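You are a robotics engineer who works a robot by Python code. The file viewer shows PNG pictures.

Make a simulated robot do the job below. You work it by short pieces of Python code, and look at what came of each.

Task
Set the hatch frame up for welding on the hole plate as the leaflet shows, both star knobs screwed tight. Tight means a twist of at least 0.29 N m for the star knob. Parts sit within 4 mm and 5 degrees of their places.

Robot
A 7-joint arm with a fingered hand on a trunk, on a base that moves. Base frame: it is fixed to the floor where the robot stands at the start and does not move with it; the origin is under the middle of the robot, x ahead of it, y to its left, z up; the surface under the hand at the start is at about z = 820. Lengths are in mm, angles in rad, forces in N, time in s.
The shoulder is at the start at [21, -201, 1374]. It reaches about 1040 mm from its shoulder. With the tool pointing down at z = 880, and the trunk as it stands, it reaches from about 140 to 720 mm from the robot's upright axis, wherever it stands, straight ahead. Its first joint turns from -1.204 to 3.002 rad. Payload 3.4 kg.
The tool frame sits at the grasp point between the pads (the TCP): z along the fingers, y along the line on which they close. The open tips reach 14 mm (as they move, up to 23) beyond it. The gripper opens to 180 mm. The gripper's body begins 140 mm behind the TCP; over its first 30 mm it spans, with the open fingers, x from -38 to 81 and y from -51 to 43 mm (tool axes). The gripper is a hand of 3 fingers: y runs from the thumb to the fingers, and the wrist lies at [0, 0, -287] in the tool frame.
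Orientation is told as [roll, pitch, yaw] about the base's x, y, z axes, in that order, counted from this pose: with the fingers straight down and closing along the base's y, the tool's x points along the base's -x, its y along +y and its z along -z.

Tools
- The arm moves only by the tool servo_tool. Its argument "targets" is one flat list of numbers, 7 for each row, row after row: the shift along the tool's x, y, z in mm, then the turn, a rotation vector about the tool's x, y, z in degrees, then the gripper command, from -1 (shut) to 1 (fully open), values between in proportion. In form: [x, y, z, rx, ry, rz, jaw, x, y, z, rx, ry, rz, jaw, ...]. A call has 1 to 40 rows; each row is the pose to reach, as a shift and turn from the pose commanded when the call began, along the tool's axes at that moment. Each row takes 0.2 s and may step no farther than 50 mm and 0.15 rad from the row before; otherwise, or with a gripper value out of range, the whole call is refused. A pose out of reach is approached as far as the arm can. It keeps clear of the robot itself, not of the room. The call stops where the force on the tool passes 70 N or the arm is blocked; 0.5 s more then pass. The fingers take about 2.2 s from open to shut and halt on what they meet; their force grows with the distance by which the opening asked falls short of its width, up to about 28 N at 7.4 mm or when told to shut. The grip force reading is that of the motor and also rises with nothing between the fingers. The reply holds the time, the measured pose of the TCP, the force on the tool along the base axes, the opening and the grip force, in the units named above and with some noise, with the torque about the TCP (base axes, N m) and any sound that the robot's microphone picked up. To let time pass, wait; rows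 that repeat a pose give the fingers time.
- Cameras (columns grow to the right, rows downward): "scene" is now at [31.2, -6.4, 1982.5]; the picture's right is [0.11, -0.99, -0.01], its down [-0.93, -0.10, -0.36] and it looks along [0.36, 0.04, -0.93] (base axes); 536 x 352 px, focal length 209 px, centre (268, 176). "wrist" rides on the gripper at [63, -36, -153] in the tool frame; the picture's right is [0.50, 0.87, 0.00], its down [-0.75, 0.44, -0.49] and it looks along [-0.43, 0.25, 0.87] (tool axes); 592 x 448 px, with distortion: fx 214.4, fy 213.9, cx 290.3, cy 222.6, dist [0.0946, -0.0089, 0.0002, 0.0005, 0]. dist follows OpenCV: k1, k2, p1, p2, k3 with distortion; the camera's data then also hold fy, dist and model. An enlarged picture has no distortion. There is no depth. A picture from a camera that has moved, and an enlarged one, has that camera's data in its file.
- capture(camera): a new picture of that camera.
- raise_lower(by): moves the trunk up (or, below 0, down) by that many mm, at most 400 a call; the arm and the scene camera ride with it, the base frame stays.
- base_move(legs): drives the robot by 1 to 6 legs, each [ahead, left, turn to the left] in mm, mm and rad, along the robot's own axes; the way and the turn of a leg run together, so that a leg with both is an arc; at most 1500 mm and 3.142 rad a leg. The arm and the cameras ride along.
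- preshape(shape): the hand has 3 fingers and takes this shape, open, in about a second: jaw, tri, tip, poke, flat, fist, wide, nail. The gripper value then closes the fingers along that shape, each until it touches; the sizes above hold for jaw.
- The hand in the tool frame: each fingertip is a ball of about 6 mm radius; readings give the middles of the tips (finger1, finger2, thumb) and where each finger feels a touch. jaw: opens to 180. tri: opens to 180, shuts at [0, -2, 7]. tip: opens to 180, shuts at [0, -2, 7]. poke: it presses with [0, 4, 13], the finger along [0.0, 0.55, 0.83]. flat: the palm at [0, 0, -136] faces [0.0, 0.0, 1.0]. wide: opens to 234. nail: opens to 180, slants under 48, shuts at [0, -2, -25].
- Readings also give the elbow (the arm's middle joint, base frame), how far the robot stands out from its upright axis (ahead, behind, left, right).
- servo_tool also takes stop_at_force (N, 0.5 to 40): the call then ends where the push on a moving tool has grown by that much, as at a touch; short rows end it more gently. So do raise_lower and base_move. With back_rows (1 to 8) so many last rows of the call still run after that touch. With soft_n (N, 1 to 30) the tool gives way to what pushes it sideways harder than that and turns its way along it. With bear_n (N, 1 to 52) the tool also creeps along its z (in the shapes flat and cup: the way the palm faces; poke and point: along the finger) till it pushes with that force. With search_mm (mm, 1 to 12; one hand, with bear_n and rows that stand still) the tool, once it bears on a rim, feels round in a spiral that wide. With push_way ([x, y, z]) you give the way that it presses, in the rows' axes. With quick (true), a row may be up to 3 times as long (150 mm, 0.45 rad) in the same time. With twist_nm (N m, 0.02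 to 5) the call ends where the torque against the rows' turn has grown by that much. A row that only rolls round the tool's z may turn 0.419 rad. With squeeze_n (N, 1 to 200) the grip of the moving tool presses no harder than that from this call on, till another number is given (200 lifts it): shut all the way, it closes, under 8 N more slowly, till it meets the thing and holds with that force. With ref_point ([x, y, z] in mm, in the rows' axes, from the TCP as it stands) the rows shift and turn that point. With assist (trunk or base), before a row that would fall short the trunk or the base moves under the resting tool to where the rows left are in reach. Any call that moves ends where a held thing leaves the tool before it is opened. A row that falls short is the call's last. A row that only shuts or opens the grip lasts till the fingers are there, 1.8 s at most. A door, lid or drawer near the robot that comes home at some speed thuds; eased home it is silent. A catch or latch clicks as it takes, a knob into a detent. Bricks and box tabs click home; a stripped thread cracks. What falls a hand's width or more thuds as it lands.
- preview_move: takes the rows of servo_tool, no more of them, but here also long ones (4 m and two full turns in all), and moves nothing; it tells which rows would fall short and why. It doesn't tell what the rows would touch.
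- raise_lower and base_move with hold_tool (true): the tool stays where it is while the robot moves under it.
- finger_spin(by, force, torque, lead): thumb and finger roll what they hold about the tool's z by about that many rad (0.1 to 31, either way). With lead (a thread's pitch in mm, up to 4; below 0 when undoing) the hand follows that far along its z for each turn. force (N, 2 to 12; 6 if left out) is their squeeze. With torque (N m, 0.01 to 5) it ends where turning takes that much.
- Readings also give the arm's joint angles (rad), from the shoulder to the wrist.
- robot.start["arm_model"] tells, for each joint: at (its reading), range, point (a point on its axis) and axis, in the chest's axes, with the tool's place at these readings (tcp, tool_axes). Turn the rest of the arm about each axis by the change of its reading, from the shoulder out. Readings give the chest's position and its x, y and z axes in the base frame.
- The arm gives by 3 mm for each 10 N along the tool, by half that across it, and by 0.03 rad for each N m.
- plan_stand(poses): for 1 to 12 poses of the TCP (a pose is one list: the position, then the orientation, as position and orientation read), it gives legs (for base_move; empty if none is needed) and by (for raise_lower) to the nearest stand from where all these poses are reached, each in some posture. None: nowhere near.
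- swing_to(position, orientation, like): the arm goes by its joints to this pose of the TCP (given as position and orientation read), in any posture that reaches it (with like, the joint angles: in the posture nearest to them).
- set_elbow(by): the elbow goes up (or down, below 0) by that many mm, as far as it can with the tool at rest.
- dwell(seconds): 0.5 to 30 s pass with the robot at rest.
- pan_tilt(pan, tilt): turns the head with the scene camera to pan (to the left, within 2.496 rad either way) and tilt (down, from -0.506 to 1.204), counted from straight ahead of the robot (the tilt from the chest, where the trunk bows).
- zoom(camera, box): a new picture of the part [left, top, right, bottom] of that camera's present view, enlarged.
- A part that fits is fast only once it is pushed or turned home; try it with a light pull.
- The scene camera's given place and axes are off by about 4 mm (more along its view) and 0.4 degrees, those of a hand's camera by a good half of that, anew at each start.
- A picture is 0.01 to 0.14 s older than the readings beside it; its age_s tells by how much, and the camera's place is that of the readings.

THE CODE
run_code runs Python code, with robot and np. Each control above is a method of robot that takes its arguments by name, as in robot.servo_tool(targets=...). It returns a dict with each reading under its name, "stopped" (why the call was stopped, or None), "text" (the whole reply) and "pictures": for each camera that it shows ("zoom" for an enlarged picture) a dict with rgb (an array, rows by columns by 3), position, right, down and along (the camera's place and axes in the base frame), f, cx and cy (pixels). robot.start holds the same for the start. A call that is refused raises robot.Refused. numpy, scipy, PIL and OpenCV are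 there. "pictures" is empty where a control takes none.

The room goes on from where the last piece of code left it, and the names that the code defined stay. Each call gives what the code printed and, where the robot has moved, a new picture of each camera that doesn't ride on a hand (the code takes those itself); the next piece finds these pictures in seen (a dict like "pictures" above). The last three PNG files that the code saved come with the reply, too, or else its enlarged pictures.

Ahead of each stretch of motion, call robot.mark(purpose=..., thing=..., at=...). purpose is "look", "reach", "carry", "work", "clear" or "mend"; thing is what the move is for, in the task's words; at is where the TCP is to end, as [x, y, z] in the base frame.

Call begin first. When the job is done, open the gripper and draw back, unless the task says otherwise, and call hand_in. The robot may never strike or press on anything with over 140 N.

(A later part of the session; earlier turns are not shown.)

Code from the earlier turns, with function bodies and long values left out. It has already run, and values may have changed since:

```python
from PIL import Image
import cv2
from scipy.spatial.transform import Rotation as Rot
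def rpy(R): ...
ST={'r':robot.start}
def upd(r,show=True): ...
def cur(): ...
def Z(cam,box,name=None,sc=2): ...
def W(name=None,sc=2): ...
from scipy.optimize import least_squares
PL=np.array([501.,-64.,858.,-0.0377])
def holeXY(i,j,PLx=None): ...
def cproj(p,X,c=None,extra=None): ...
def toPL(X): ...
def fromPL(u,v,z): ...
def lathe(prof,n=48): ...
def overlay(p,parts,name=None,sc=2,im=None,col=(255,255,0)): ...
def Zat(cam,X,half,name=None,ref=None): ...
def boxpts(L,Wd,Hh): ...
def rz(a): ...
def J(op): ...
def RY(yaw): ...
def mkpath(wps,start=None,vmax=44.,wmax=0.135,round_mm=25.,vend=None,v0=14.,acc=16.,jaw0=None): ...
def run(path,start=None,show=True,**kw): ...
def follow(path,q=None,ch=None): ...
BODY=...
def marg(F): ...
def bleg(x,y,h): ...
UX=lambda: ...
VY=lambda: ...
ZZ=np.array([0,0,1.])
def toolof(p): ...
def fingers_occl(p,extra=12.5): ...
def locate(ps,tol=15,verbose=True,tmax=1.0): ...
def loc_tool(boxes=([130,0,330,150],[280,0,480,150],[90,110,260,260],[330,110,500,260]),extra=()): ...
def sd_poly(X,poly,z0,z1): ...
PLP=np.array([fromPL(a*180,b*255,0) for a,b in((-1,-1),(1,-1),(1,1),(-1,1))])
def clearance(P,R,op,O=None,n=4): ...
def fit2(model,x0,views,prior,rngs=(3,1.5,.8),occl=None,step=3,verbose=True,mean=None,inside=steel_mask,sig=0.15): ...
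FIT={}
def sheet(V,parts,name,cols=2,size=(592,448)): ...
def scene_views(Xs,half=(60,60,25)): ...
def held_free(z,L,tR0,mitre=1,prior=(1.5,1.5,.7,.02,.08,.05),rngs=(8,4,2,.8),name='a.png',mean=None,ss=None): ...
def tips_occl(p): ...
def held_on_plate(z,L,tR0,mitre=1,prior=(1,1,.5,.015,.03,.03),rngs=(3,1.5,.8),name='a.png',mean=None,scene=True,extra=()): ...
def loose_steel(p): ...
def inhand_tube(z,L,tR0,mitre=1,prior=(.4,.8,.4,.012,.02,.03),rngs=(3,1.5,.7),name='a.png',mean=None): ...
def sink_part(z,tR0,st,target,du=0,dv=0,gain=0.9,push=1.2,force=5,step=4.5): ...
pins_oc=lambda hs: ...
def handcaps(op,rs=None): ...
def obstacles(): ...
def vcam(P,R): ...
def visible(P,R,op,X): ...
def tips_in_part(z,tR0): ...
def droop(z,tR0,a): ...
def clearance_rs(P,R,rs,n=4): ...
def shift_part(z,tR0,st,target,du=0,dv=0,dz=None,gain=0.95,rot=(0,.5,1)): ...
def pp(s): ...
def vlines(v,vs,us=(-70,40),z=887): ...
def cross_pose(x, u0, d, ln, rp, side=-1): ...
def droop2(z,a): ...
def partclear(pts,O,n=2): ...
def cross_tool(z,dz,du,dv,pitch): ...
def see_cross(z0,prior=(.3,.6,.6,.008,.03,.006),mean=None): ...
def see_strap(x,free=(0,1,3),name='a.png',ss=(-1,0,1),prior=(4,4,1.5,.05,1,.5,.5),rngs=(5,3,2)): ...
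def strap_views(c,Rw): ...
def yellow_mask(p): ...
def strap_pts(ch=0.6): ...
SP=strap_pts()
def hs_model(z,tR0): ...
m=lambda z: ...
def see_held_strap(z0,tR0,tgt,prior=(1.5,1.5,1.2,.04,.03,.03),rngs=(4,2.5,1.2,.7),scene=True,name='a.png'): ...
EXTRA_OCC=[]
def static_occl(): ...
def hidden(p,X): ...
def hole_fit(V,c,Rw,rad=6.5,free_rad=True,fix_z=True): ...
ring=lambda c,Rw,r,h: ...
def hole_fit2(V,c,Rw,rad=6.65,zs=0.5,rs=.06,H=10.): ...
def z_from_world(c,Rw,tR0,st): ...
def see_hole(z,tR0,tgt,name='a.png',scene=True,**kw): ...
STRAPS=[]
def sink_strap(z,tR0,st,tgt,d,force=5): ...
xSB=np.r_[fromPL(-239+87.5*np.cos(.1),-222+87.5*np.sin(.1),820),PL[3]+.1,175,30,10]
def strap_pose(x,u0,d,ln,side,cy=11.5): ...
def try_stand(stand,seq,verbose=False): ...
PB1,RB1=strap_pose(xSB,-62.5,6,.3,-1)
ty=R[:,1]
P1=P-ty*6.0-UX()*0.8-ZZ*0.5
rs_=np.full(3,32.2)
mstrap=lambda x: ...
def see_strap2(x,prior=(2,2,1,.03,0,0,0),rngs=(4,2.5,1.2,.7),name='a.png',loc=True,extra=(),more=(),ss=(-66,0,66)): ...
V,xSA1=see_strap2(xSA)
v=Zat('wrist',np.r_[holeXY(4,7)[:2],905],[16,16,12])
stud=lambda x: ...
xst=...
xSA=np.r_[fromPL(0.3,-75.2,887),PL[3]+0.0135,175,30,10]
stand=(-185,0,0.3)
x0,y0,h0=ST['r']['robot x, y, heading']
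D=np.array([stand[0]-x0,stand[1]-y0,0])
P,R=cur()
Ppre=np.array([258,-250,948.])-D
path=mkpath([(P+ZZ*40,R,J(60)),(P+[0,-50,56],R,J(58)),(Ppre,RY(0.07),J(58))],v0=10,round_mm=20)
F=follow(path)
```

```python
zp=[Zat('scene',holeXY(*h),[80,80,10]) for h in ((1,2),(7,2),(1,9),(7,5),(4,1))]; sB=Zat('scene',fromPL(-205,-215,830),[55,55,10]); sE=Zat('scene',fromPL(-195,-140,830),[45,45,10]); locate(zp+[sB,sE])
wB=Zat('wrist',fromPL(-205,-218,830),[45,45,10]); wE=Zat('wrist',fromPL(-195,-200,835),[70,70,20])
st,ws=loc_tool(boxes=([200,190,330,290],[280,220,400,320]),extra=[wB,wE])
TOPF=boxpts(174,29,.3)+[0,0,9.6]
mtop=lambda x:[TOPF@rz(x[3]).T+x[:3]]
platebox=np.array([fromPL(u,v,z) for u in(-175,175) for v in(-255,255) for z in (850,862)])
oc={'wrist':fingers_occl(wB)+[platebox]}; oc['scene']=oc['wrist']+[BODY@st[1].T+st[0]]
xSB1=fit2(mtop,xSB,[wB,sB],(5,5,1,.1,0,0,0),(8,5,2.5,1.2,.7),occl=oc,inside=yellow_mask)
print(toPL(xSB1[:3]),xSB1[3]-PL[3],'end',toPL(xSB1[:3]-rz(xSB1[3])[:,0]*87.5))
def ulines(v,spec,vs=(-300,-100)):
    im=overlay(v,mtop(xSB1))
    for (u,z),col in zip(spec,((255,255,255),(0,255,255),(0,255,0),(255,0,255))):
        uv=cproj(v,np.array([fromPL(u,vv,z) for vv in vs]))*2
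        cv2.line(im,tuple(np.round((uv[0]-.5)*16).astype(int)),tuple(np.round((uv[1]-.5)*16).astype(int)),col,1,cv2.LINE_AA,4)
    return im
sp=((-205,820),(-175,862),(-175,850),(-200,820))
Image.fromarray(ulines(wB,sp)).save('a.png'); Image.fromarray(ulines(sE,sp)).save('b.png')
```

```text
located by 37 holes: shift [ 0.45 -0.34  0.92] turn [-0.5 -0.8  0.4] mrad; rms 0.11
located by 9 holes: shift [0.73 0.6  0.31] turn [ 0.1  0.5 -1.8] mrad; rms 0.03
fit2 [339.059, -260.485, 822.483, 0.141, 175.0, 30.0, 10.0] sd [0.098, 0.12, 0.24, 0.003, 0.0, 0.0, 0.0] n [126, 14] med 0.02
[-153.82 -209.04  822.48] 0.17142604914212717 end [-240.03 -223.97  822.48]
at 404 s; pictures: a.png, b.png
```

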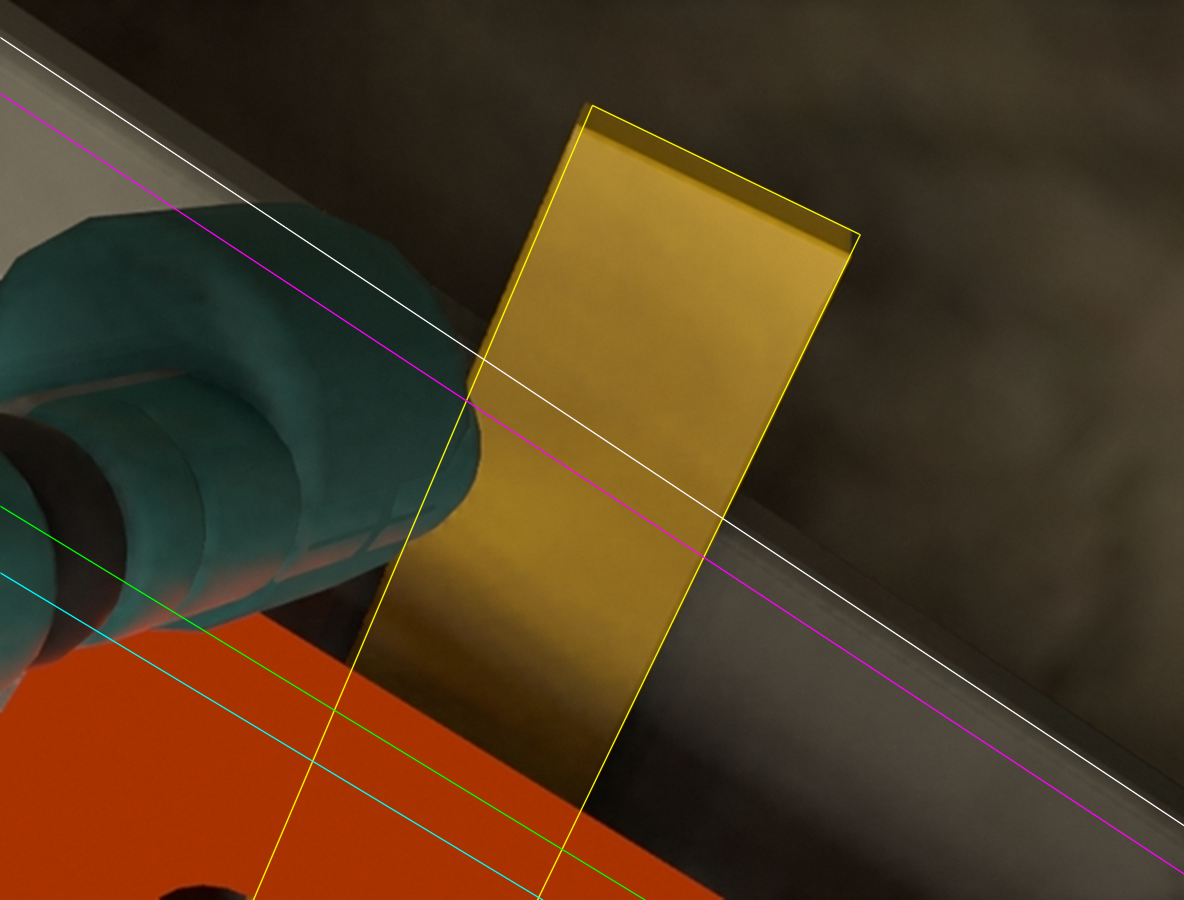

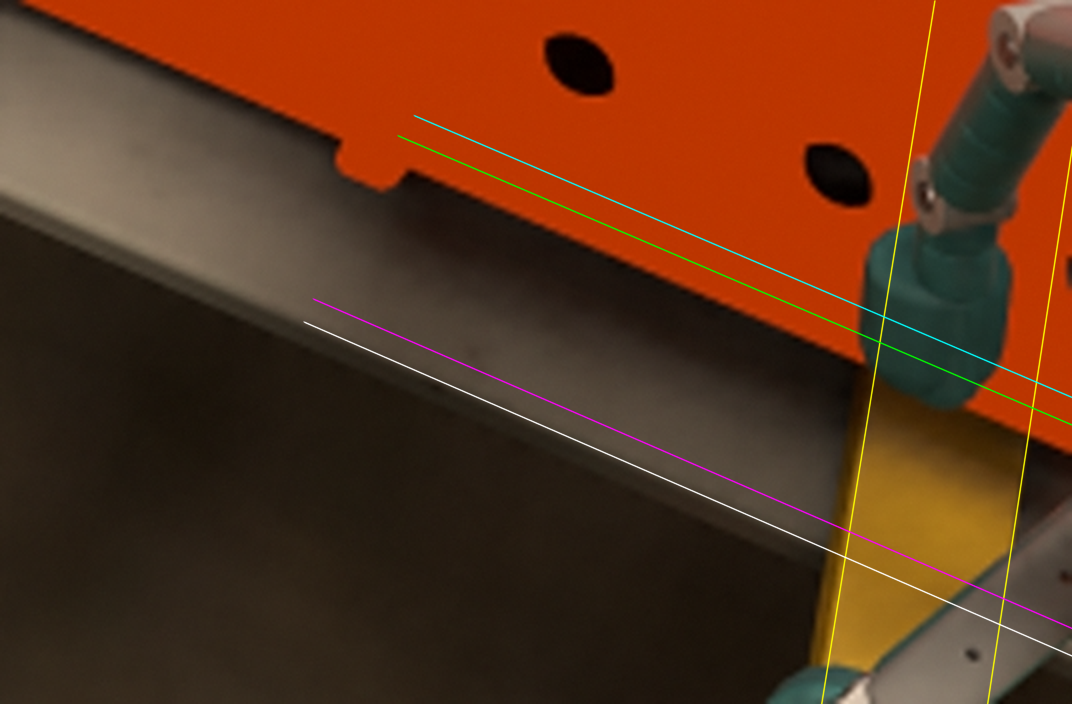

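```python
print(toPL(np.c_[PLP[:,:2],np.zeros(len(PLP))]).round(1))
def bright_yellow(p):
    m=yellow_mask(p); r=cv2.GaussianBlur(p['rgb'].astype(np.float32),(0,0),1.0)[...,0]
    return m&(r>0.72*np.percentile(r[m],70)) if m.any() else m
x_=xSB1.copy(); x_[2]=820; x_[:2]+=rz(x_[3])[:2,0]*2.5
platebox=np.array([fromPL(u,v,z) for u in(-183,175) for v in(-255,255) for z in (850,862)]); oc['wrist']=fingers_occl(wB)+[platebox]; oc['scene']=oc['wrist']+[BODY@st[1].T+st[0]]
xSB1=fit2(mtop,x_,[wB,sB],(5,5,0,.1,0,0,0),(1.5,1.2,.7),occl=oc,inside=bright_yellow)
print(toPL(xSB1[:3]),xSB1[3]-PL[3],'end',toPL(xSB1[:3]-rz(xSB1[3])[:,0]*87.5)); sheet([wB,sB],mtop(xSB1),'a.png',size=(800,606))
```

```text
[[-180. -255.    0.]
 [ 180. -255.    0.]
 [ 180.  255.    0.]
 [-180.  255.    0.]]
fit2 [341.921, -259.93, 820.0, 0.139, 175.0, 30.0, 10.0] sd [0.075, 0.162, 0.0, 0.003, 0.0, 0.0, 0.0] n [130, 37] med 0.04
[-150.97 -208.4   820.  ] 0.16904992816957132 end [-237.23 -223.12  820.  ]
at 404 s; pictures: a.png
```

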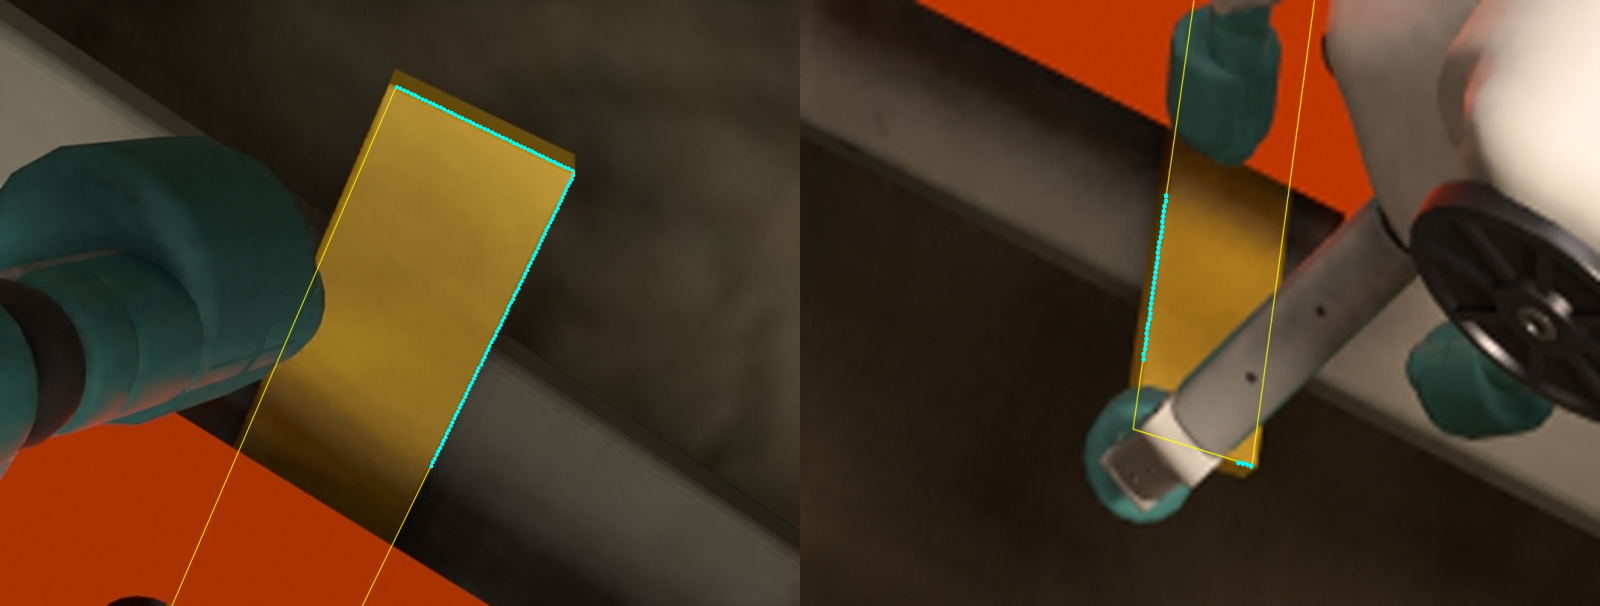

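```python
BENCHP=np.array([fromPL(u,v,0)[:2] for u,v in ((-205,-640),(400,-640),(400,640),(-205,640))])
_obst1=obstacles
def obstacles():
    O=_obst1(); O['bench']=lambda X:sd_poly(X,BENCHP,790,820)
    for k,S in enumerate(STRAPS_X):
        pts=np.array([[a*87.5,b*15,0] for a,b in((-1,-1),(1,-1),(1,1),(-1,1))])@rz(S[3]).T+S[:3]; O['strap%d'%k]=lambda X,pts=pts,S=S:sd_poly(X,pts[:,:2],S[2],S[2]+10)
    return O
STRAPS_X=[xSA]
exB=rz(xSB1[3])[:,0]
for ln in (.25,.3,.35,.4):
    for up in (-213,-215,-217):
        u0=(up-toPL(xSB1[:3])[0])/np.cos(xSB1[3]-PL[3]); Pq,Rq=strap_pose(xSB1,u0,6.5,ln,-1,cy=10.5)
        print(ln,up,round(u0,1),[clearance(Pq,Rq,op,n=2) for op in (60,35)],clearance_rs(Pq,Rq,(8,8,28),2))
```

```text
0.25 -213 -62.9 [{'plate': -4.7, 'bench': -1.1}, {'bench': 0.6, 'plate': 3.2}] {'bench': -0.1, 'plate': 12.7}
0.25 -215 -65.0 [{'plate': -2.8, 'bench': 0.5}, {'bench': 2.3, 'plate': 5.2}] {'bench': 1.6, 'plate': 14.6}
0.25 -217 -67.0 [{'plate': -0.8, 'bench': 2.2}, {'bench': 2.4, 'plate': 7.1}] {'bench': 3.2, 'plate': 16.5}
0.3 -213 -62.9 [{'plate': -2.7, 'bench': -1.1}, {'bench': 0.6, 'plate': 5.4}] {'bench': -0.1, 'plate': 14.9}
0.3 -215 -65.0 [{'plate': -0.7, 'bench': 0.5}, {'bench': 2.3, 'plate': 7.4}] {'bench': 1.7, 'plate': 16.9}
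0.3 -217 -67.0 [{'plate': 1.3, 'bench': 2.2}, {'bench': 3.4, 'plate': 9.3}] {'bench': 3.5, 'plate': 18.9}
0.35 -213 -62.9 [{'bench': -1.1, 'plate': -0.9}, {'bench': 0.6, 'plate': 7.4}] {'bench': -0.1, 'plate': 17.0}
0.35 -215 -65.0 [{'bench': 0.5, 'plate': 1.1}, {'bench': 2.3, 'plate': 9.4}] {'bench': 1.7, 'plate': 19.0}
0.35 -217 -67.0 [{'bench': 2.2, 'plate': 3.1}, {'bench': 4.2, 'plate': 11.4}] {'bench': 3.5, 'plate': 21.0}
0.4 -213 -62.9 [{'bench': -1.1, 'plate': 0.8}, {'bench': 0.6, 'plate': 9.4}] {'bench': -0.1, 'plate': 19.2}
0.4 -215 -65.0 [{'bench': 0.5, 'plate': 2.8}, {'bench': 2.3, 'plate': 11.4}] {'bench': 1.7, 'plate': 21.2}
0.4 -217 -67.0 [{'bench': 2.2, 'plate': 4.8}, {'bench': 4.2, 'plate': 13.4}] {'bench': 3.5, 'plate': 23.2}
at 404 s; pictures: none, as the robot has not moved
```

```python
def graspB(x,up=-216.5,ln=.3,d=6.2,cy=11.5):
    u0=(up-toPL(x[:3])[0])/np.cos(x[3]-PL[3]); return strap_pose(x,u0,d,ln,-1,cy=cy)+(u0,)
PB1,RB1,u0=graspB(xSB1); Ph=PB1-RB1[:,2]*26
path=mkpath([(Ph,RB1,J(59))],start=st,vmax=30,v0=10,vend=4)
F=follow(path); print(len(path),marg(F).round(2),[min(clearance(p_[0],p_[1],60,n=1).items()) for p_ in path])
run(path+[path[-1]],start=st)
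def see_B(x,name='a.png',prior=(3,3,0,.05,0,0,0),rngs=(2.5,1.5,.8),scene=True,hole=False):
    ex=rz(x[3])[:,0]; e=x[:3]-ex*87.5
    wB=Zat('wrist',e+ex*22+[0,0,10],[36,36,6]); wC=Zat('wrist',fromPL(-200,toPL(x[:3])[1]-3,830),[30,30,6])
    st,ws=loc_tool(boxes=([200,200,330,300],[290,230,400,320],[190,250,300,340]),extra=[wB,wC]); V=[wB,wC]
    oc={'wrist':tips_occl(wB)+[platebox]}; oc['scene']=fingers_occl(wB)+[platebox,BODY@st[1].T+st[0]]
    x=fit2(mtop,x,V,prior,rngs,occl=oc,inside=bright_yellow); sheet(V,mtop(x),name,size=(800,606))
    P,R=st; print('centre',toPL(x[:3]).round(1),'heading',round(x[3]-PL[3],3),'tips',((np.array(ST['r']['fingertips'])@R.T+P-x[:3])@rz(x[3])).round(1).tolist(),'pinch',((P+R@[0,0,7]-x[:3])@rz(x[3])).round(1))
    return x,st
xSB2,st=see_B(xSB1); p=W('b.png')
```

```text
5 [1.76 1.12 0.91 0.22 1.89 0.9  2.64] [('plate', 64.9), ('plate', 41.5), ('plate', 22.6), ('plate', 14.5), ('plate', 12.1)]
t 406.0 stop None pos [265.9, -258.5, 856.5] ori [-0.001, -0.302, 0.14] F [0.3, 0.6, -0.8] M [0.03, 0.01, 0.01] open 57.8 gf 0.1
    fingertips: [[32.0, 17.7, 7.2], [-30.5, 17.5, 7.8], [0.1, -36.0, 8.1]] | joint angles: [0.7, 1.391, -1.733, 2.18, 0.325, -0.862, -0.047] | joints allow a turn about the tool's z of: [3.142, -3.142] | stops so far: 1
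no holes
fit2 [342.022, -258.937, 820.0, 0.14, 175.0, 30.0, 10.0] sd [0.064, 0.133, 0.0, 0.002, 0.0, 0.0, 0.0] n [160, 174] med 0.02
centre [-150.9 -207.4  820. ] heading 0.17 tips [[-104.4, 28.8, 21.1], [-44.5, 28.7, 39.0], [-73.6, -24.9, 29.8]] pinch [-73.8  11.1  30.8]
at 406 s; pictures: scene, a.png, b.png
```

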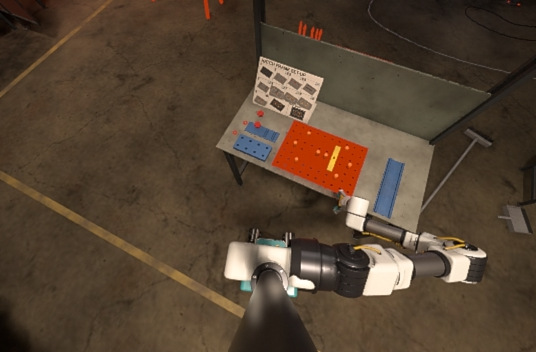

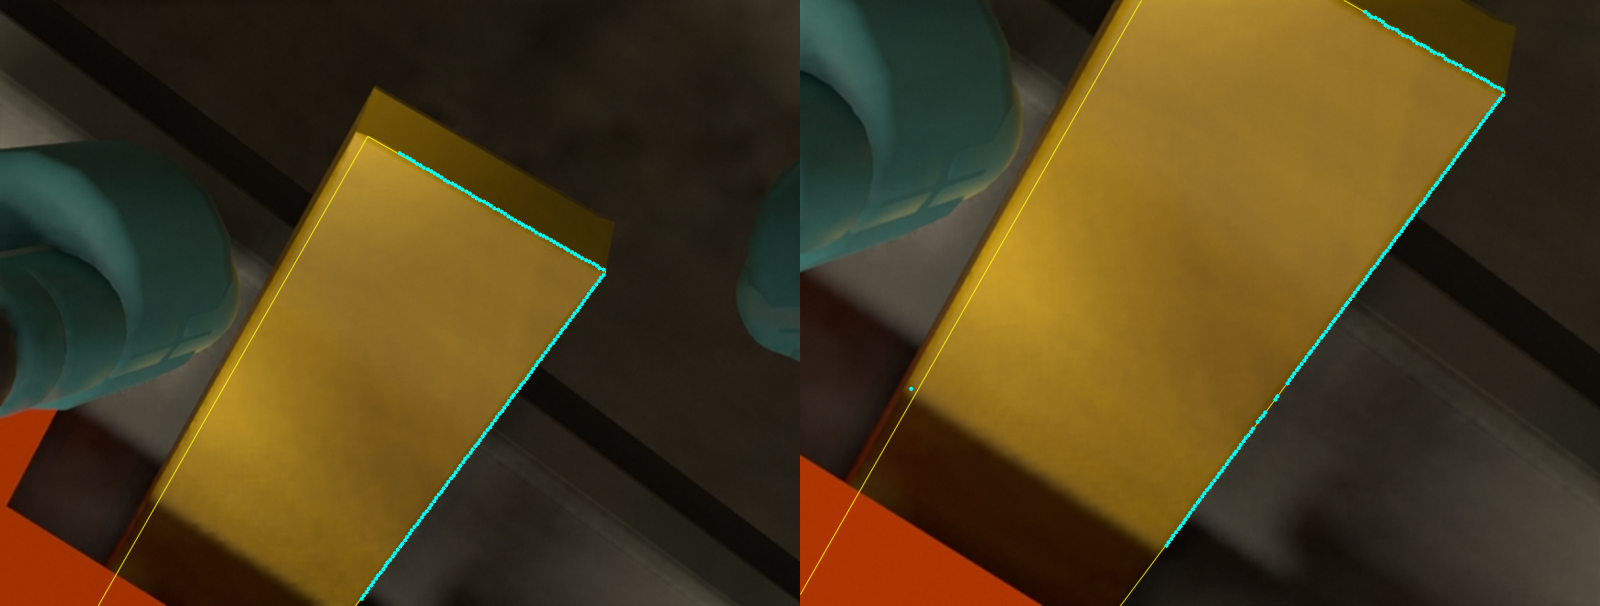

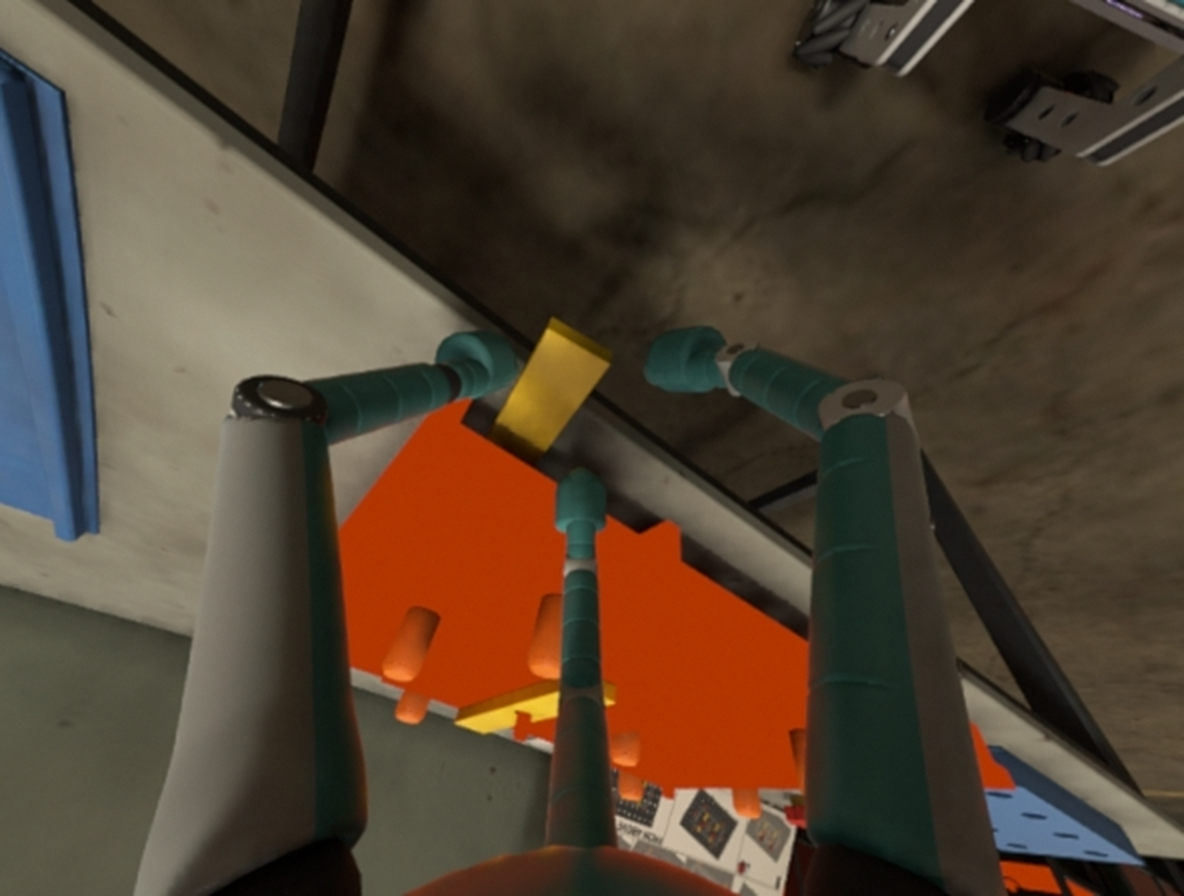

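```python
TOPF=boxpts(174.4,29.7,.3)+[0,0,9.5]
xSB2[:2]-=rz(xSB2[3])[:2,1]*0.4
PB1,RB1,u0=graspB(xSB2)
path=mkpath([(PB1,RB1,J(58))],start=st,vmax=14,v0=6,vend=3)
run(path+[path[-1]],start=st,stop_at_force=5)
xSB3,st=see_B(xSB2)
```

```text
t 407.6 stop None pos [271.7, -256.9, 828.8] ori [-0.001, -0.302, 0.14] F [-0.7, 0.7, 1.0] M [0.03, -0.12, 0.01] open 57.7 gf 0.1
    fingertips: [[32.0, 17.7, 7.2], [-30.5, 18.2, 7.0], [0.1, -36.0, 8.1]] | touch: [-, [-54.6, 28.2, -17.9], -] | joint angles: [0.67, 1.337, -1.733, 2.096, 0.293, -0.824, -0.023] | joints allow a turn about the tool's z of: [3.142, -3.142] | stops so far: 1
no holes
fit2 [342.506, -260.74, 820.0, 0.137, 175.0, 30.0, 10.0] sd [0.078, 0.185, 0.0, 0.003, 0.0, 0.0, 0.0] n [278, 284] med 0.14
centre [-150.4 -209.2  820. ] heading 0.167 tips [[-98.6, 29.9, -7.5], [-39.0, 30.7, 11.3], [-67.7, -23.7, 1.1]] pinch [-68.1  12.3   2.2]
at 408 s; pictures: scene, a.png
```

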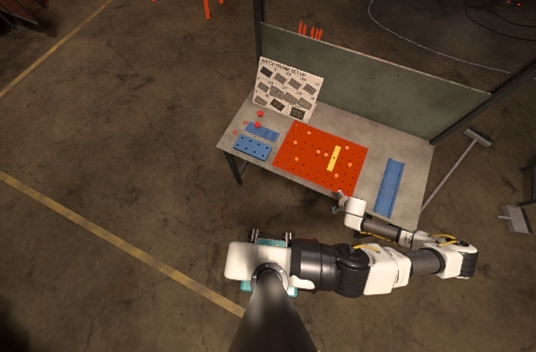

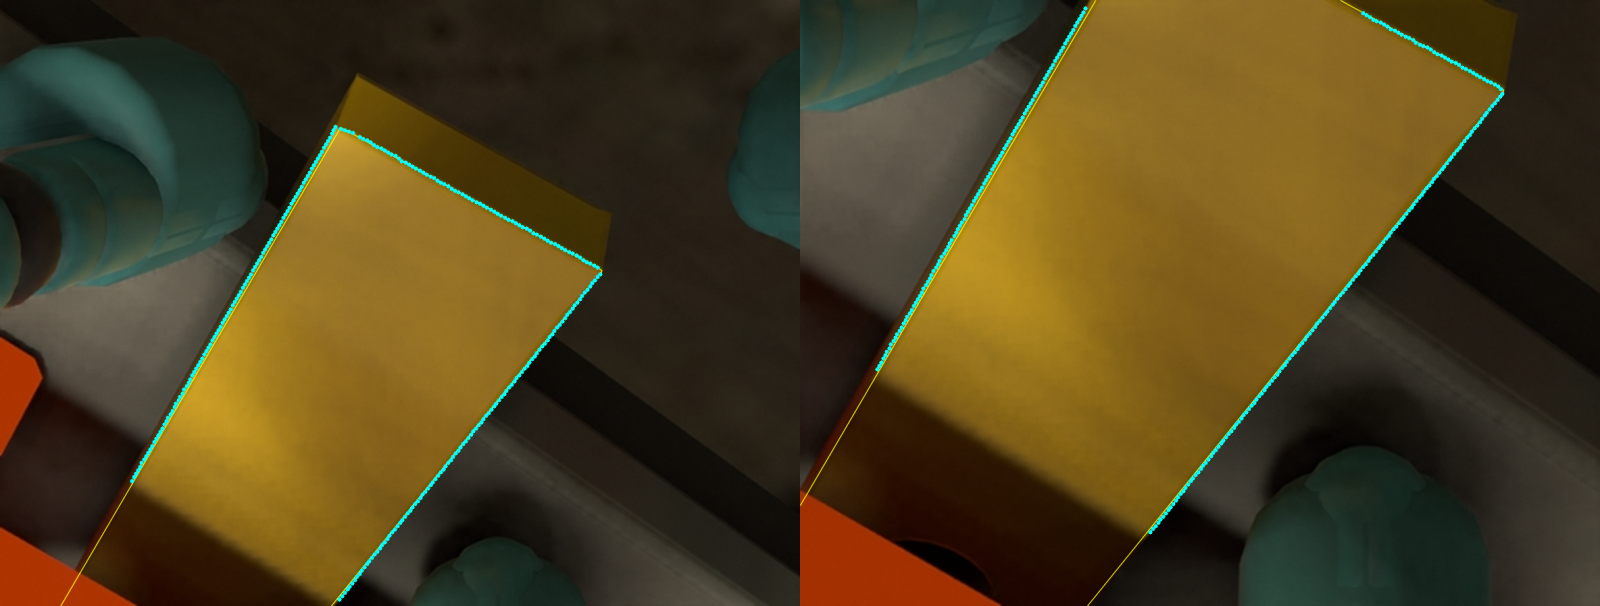

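```python
P,R=cur(); D=ZZ*1.5
run([(P+D*.7,R,J(50)),(P+D,R,-1),(P+D,R,-1),(P+D,R,-1)],squeeze_n=28)
xSB4,st=see_B(xSB3,prior=(3,4,1.5,.08,0,0,0),rngs=(5,2.5,1.5,.8))
```

```text
t 409.1 stop None pos [271.7, -260.2, 823.2] ori [-0.002, -0.298, 0.14] F [-0.2, -0.5, -10.5] M [0.12, -0.05, 0.04] open 7.5 gf 25.5
    mean force: [-1.47, -3.26, -5.25] | fingertips: [[-20.9, -9.9, -9.6], [17.8, 2.1, -5.2], [0.4, 0.3, 0.3]] | touch: [[7.8, 7.0, -29.5], [-5.7, 10.6, -21.1], [-1.1, -15.8, -24.3]] | joint angles: [0.667, 1.33, -1.735, 2.087, 0.291, -0.827, -0.019] | joints allow a turn about the tool's z of: [3.142, -3.142] | stops so far: 1
no holes
fit2 [342.506, -260.74, 820.0, 0.137, 175.0, 30.0, 10.0] sd [3.0, 4.0, 1.5, 0.08, 0.0, 0.0, 0.0] n [] med None
centre [-150.4 -209.2  820. ] heading 0.167 tips [[-52.5, 0.4, 18.8], [-88.2, 12.3, 3.2], [-69.9, 10.6, 3.1]] pinch [-67.6  10.3  -3.2]
at 409 s; pictures: scene, a.png
```

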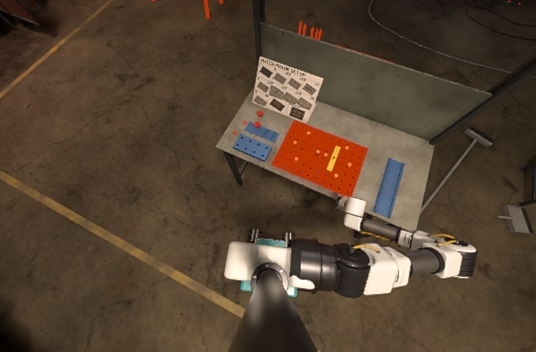

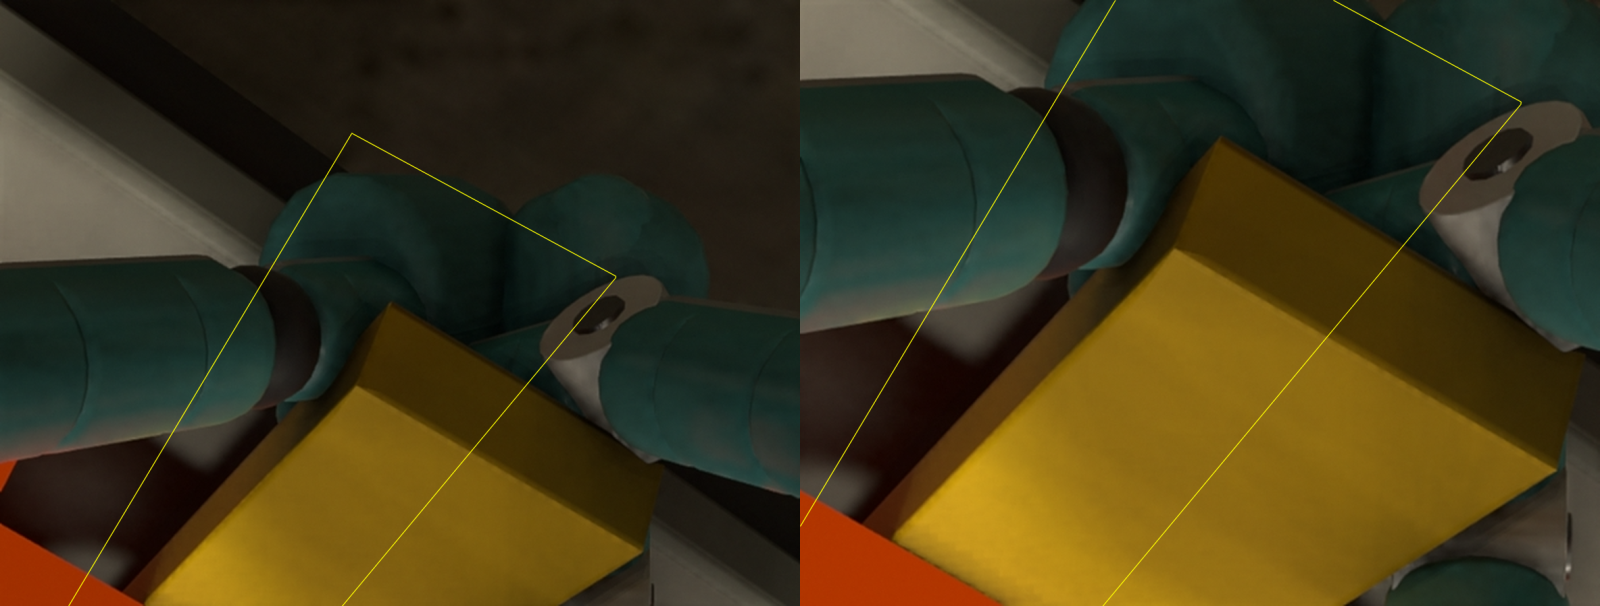

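```python
p=W('a.png'); s=Zat('scene',fromPL(-205,-215,830),[70,70,10],'b.png'); wz=Z('wrist',[220,150,360,260],'c.png')
print(ST['r']['text'])
```

```text
t: 409.1
position: [271.7, -260.2, 823.2]
orientation: [-0.002, -0.298, 0.14]
contact_force: [-0.2, -0.5, -10.5]
mean force: [-1.47, -3.26, -5.25]
wrist_torque: [0.12, -0.05, 0.04]
opening: 7.5
gripper_force: 25.5
shape: jaw
fingertips: [[-20.9, -9.9, -9.6], [17.8, 2.1, -5.2], [0.4, 0.3, 0.3]]
touch: [[7.8, 7.0, -29.5], [-5.7, 10.6, -21.1], [-1.1, -15.8, -24.3]]
joint angles: [0.667, 1.33, -1.735, 2.087, 0.291, -0.827, -0.019]
elbow: [63.3, -519.1, 1331.9]
joints allow a turn about the tool's z of: [3.142, -3.142]
trunk travel left (down, up): [-537.0, 5.0]
robot x, y, heading: [-191.2, -5.2, 0.298]
stands out: [401.0, 282.0, 265.0, 651.0]
chest position: [-187.0, -14.7, 1431.3]
chest axes: [[0.9548, 0.2971, -0.0014], [-0.2971, 0.9548, 0.0075], [0.0036, -0.0067, 1.0]]
head pan, tilt: [0.105, 1.201]
stops so far: 1
at 409 s; pictures: a.png, b.png, c.png
```

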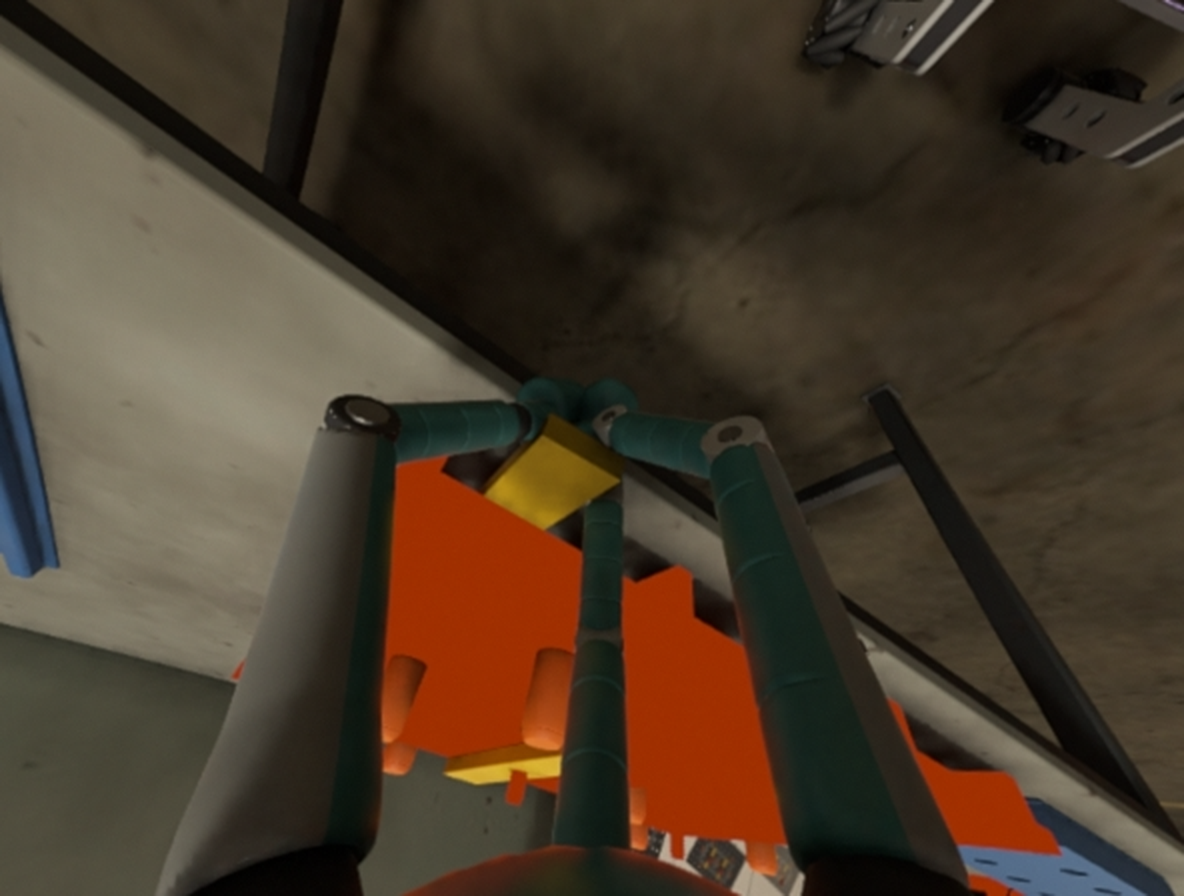

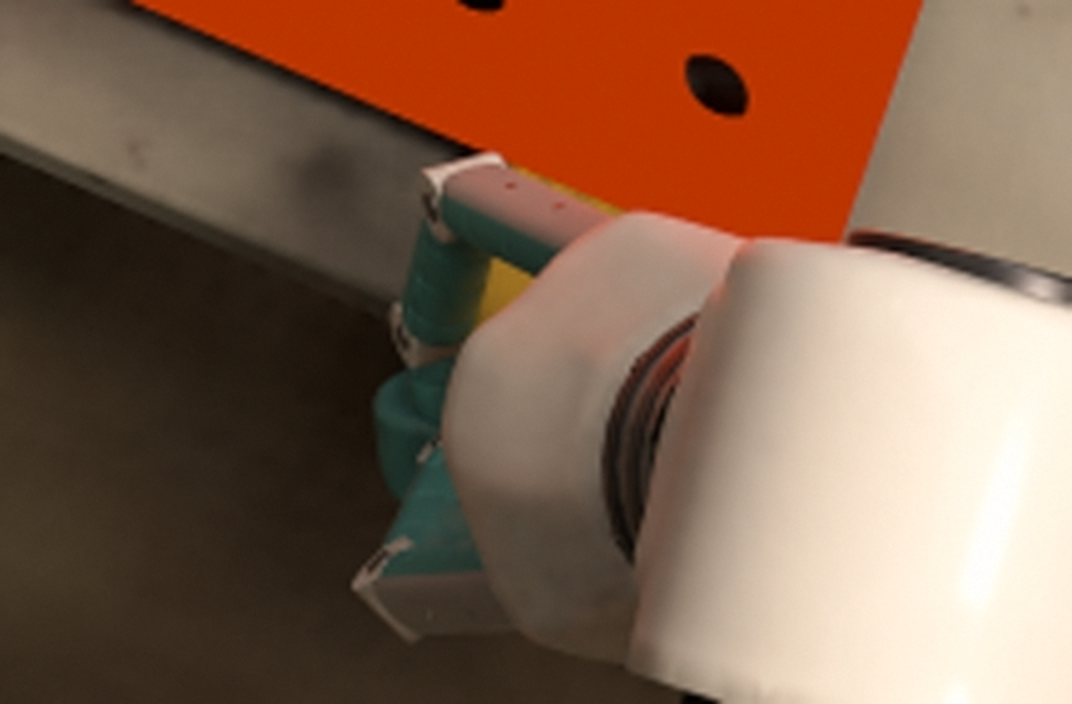

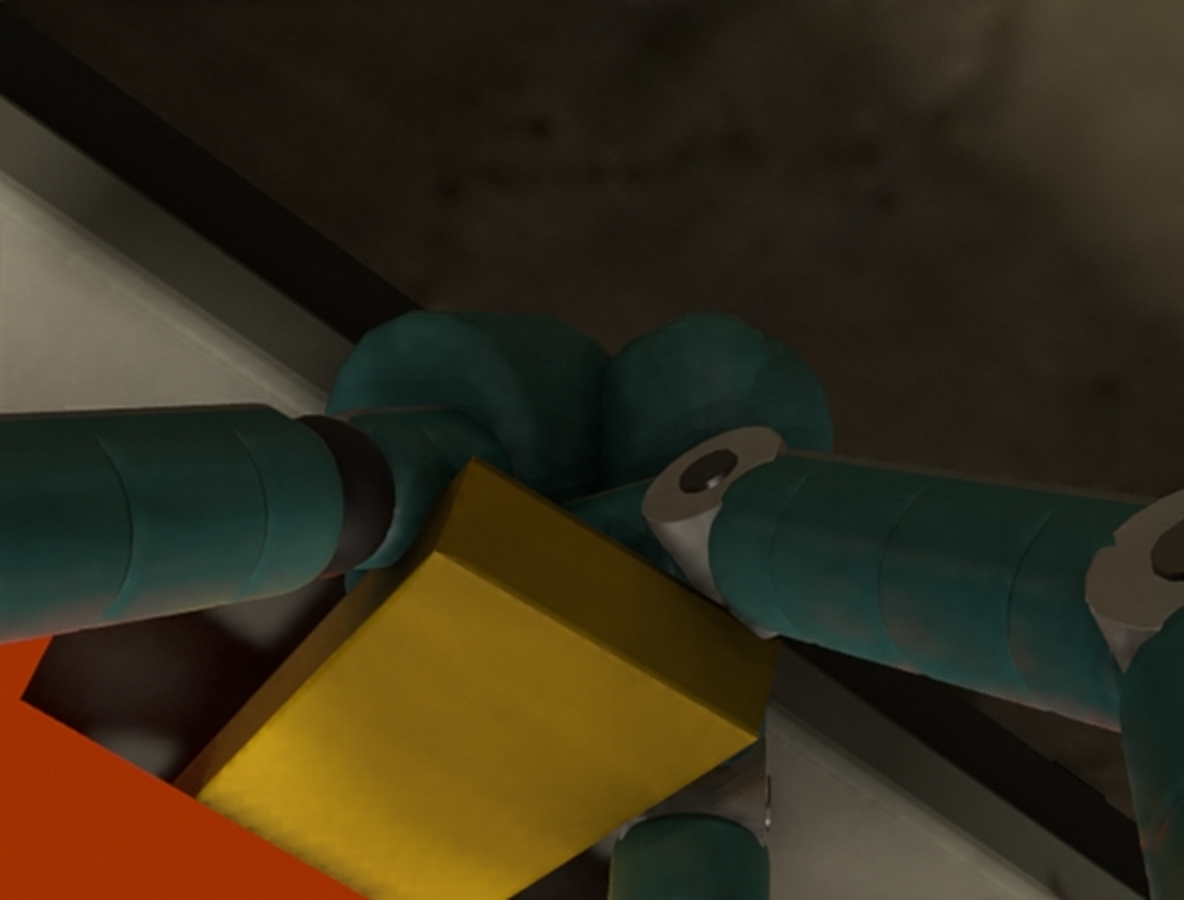

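```python
pix=np.array([[437,551],[757,737],[473,457],[779,642]])/2.; 
loc=np.array([[-87.5,-15,10],[-87.5,15,10],[-87.5,-15,0],[-87.5,15,0.]])
ln1=np.array([[197,800],[510,899]])/2.
def res(y):
    Rm=Rot.from_rotvec(y[3:]).as_matrix()@rz(xSB3[3]); out=[(cproj(wz,loc@Rm.T+y[:3])-pix).ravel()]
    for s,q in zip((-15,15),ln1):
        a,b=cproj(wz,np.array([[-87.5,s,10],[-60,s,10]])@Rm.T+y[:3]); d=(b-a)/np.linalg.norm(b-a); out.append([d[0]*(q-a)[1]-d[1]*(q-a)[0]])
    return np.concatenate(out)
s=least_squares(res,np.r_[xSB3[:2],833,0,.15,0]); y=s.x; Rm=Rot.from_rotvec(y[3:]).as_matrix()@rz(xSB3[3])
print(np.abs(s.fun).max(), 'centre',toPL(y[:3]).round(1),'euler',Rot.from_matrix(rz(PL[3]).T@Rm).as_euler('xyz').round(3))
print(toPL(boxpts(175,30,10)@Rm.T+y[:3]).round(1))
P,R=cur(); print('tips',toPL(np.array(ST['r']['fingertips'])@R.T+P).round(1),'touch',toPL(np.array([[7.8,7,-29.5],[-5.7,10.6,-21.1],[-1.1,-15.8,-24.3]])@R.T+P).round(1))
```

```text
0.5512048683068542 centre [-150.  -206.   835.7] euler [0.02 0.14 0.1 ]
[[-234.7 -229.7  848. ]
 [-233.2 -229.7  857.9]
 [-237.6 -199.8  848.6]
 [-236.2 -199.9  858.5]
 [ -62.4 -212.2  822.8]
 [ -60.9 -212.2  832.7]
 [ -65.3 -182.3  823.4]
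 [ -63.9 -182.3  833.3]]
tips [[-202.6 -217.6  838.5]
 [-239.8 -211.9  822.9]
 [-221.5 -210.5  822.8]] touch [[-238.2 -206.6  849.1]
 [-223.7 -200.4  845. ]
 [-224.5 -227.3  846.8]]
at 409 s; pictures: none, as the robot has not moved
```

```python
P,R=cur(); robot.mark(purpose='mend',thing='second strap',at=[float(v) for v in P+[-5,3,7]])
D=VY()*3-UX()*5
path=[(P+D*s,R,J(op)) for s,op in ((0,12),(0,18),(.1,24),(.3,31),(.6,38),(.9,46),(1,54),(1,54))]
run(path)
xSB4=np.r_[fromPL(-150,-206,820),PL[3]+.1,175,30,10]
p=W('b.png')
xSB4,st=see_B(xSB4,prior=(4,5,0,.1,0,0,0),rngs=(7,4,2.5,1.5,.8))
```

```text
t 413.9 stop None pos [267.0, -254.0, 829.4] ori [0.005, -0.303, 0.141] F [-0.5, 0.1, -1.1] M [-0.01, 0.0, 0.0] open 55.6 gf 0.0
    fingertips: [[29.5, 16.1, 7.1], [-29.1, 17.2, 7.3], [-0.7, -32.5, 6.4]] | joint angles: [0.661, 1.339, -1.73, 2.108, 0.281, -0.831, -0.014] | joints allow a turn about the tool's z of: [3.142, -3.142] | stops so far: 1
no holes
fit2 [343.24, -259.798, 820.0, 0.053, 175.0, 30.0, 10.0] sd [0.072, 0.175, 0.0, 0.003, 0.0, 0.0, 0.0] n [271, 305] med 0.15
centre [-149.7 -208.2  820. ] heading 0.083 tips [[-103.8, 21.6, -5.5], [-48.1, 27.6, 11.8], [-71.0, -24.3, 4.1]] pinch [-74.4   8.1   3.4]
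at 414 s; pictures: scene, b.png, a.png
```

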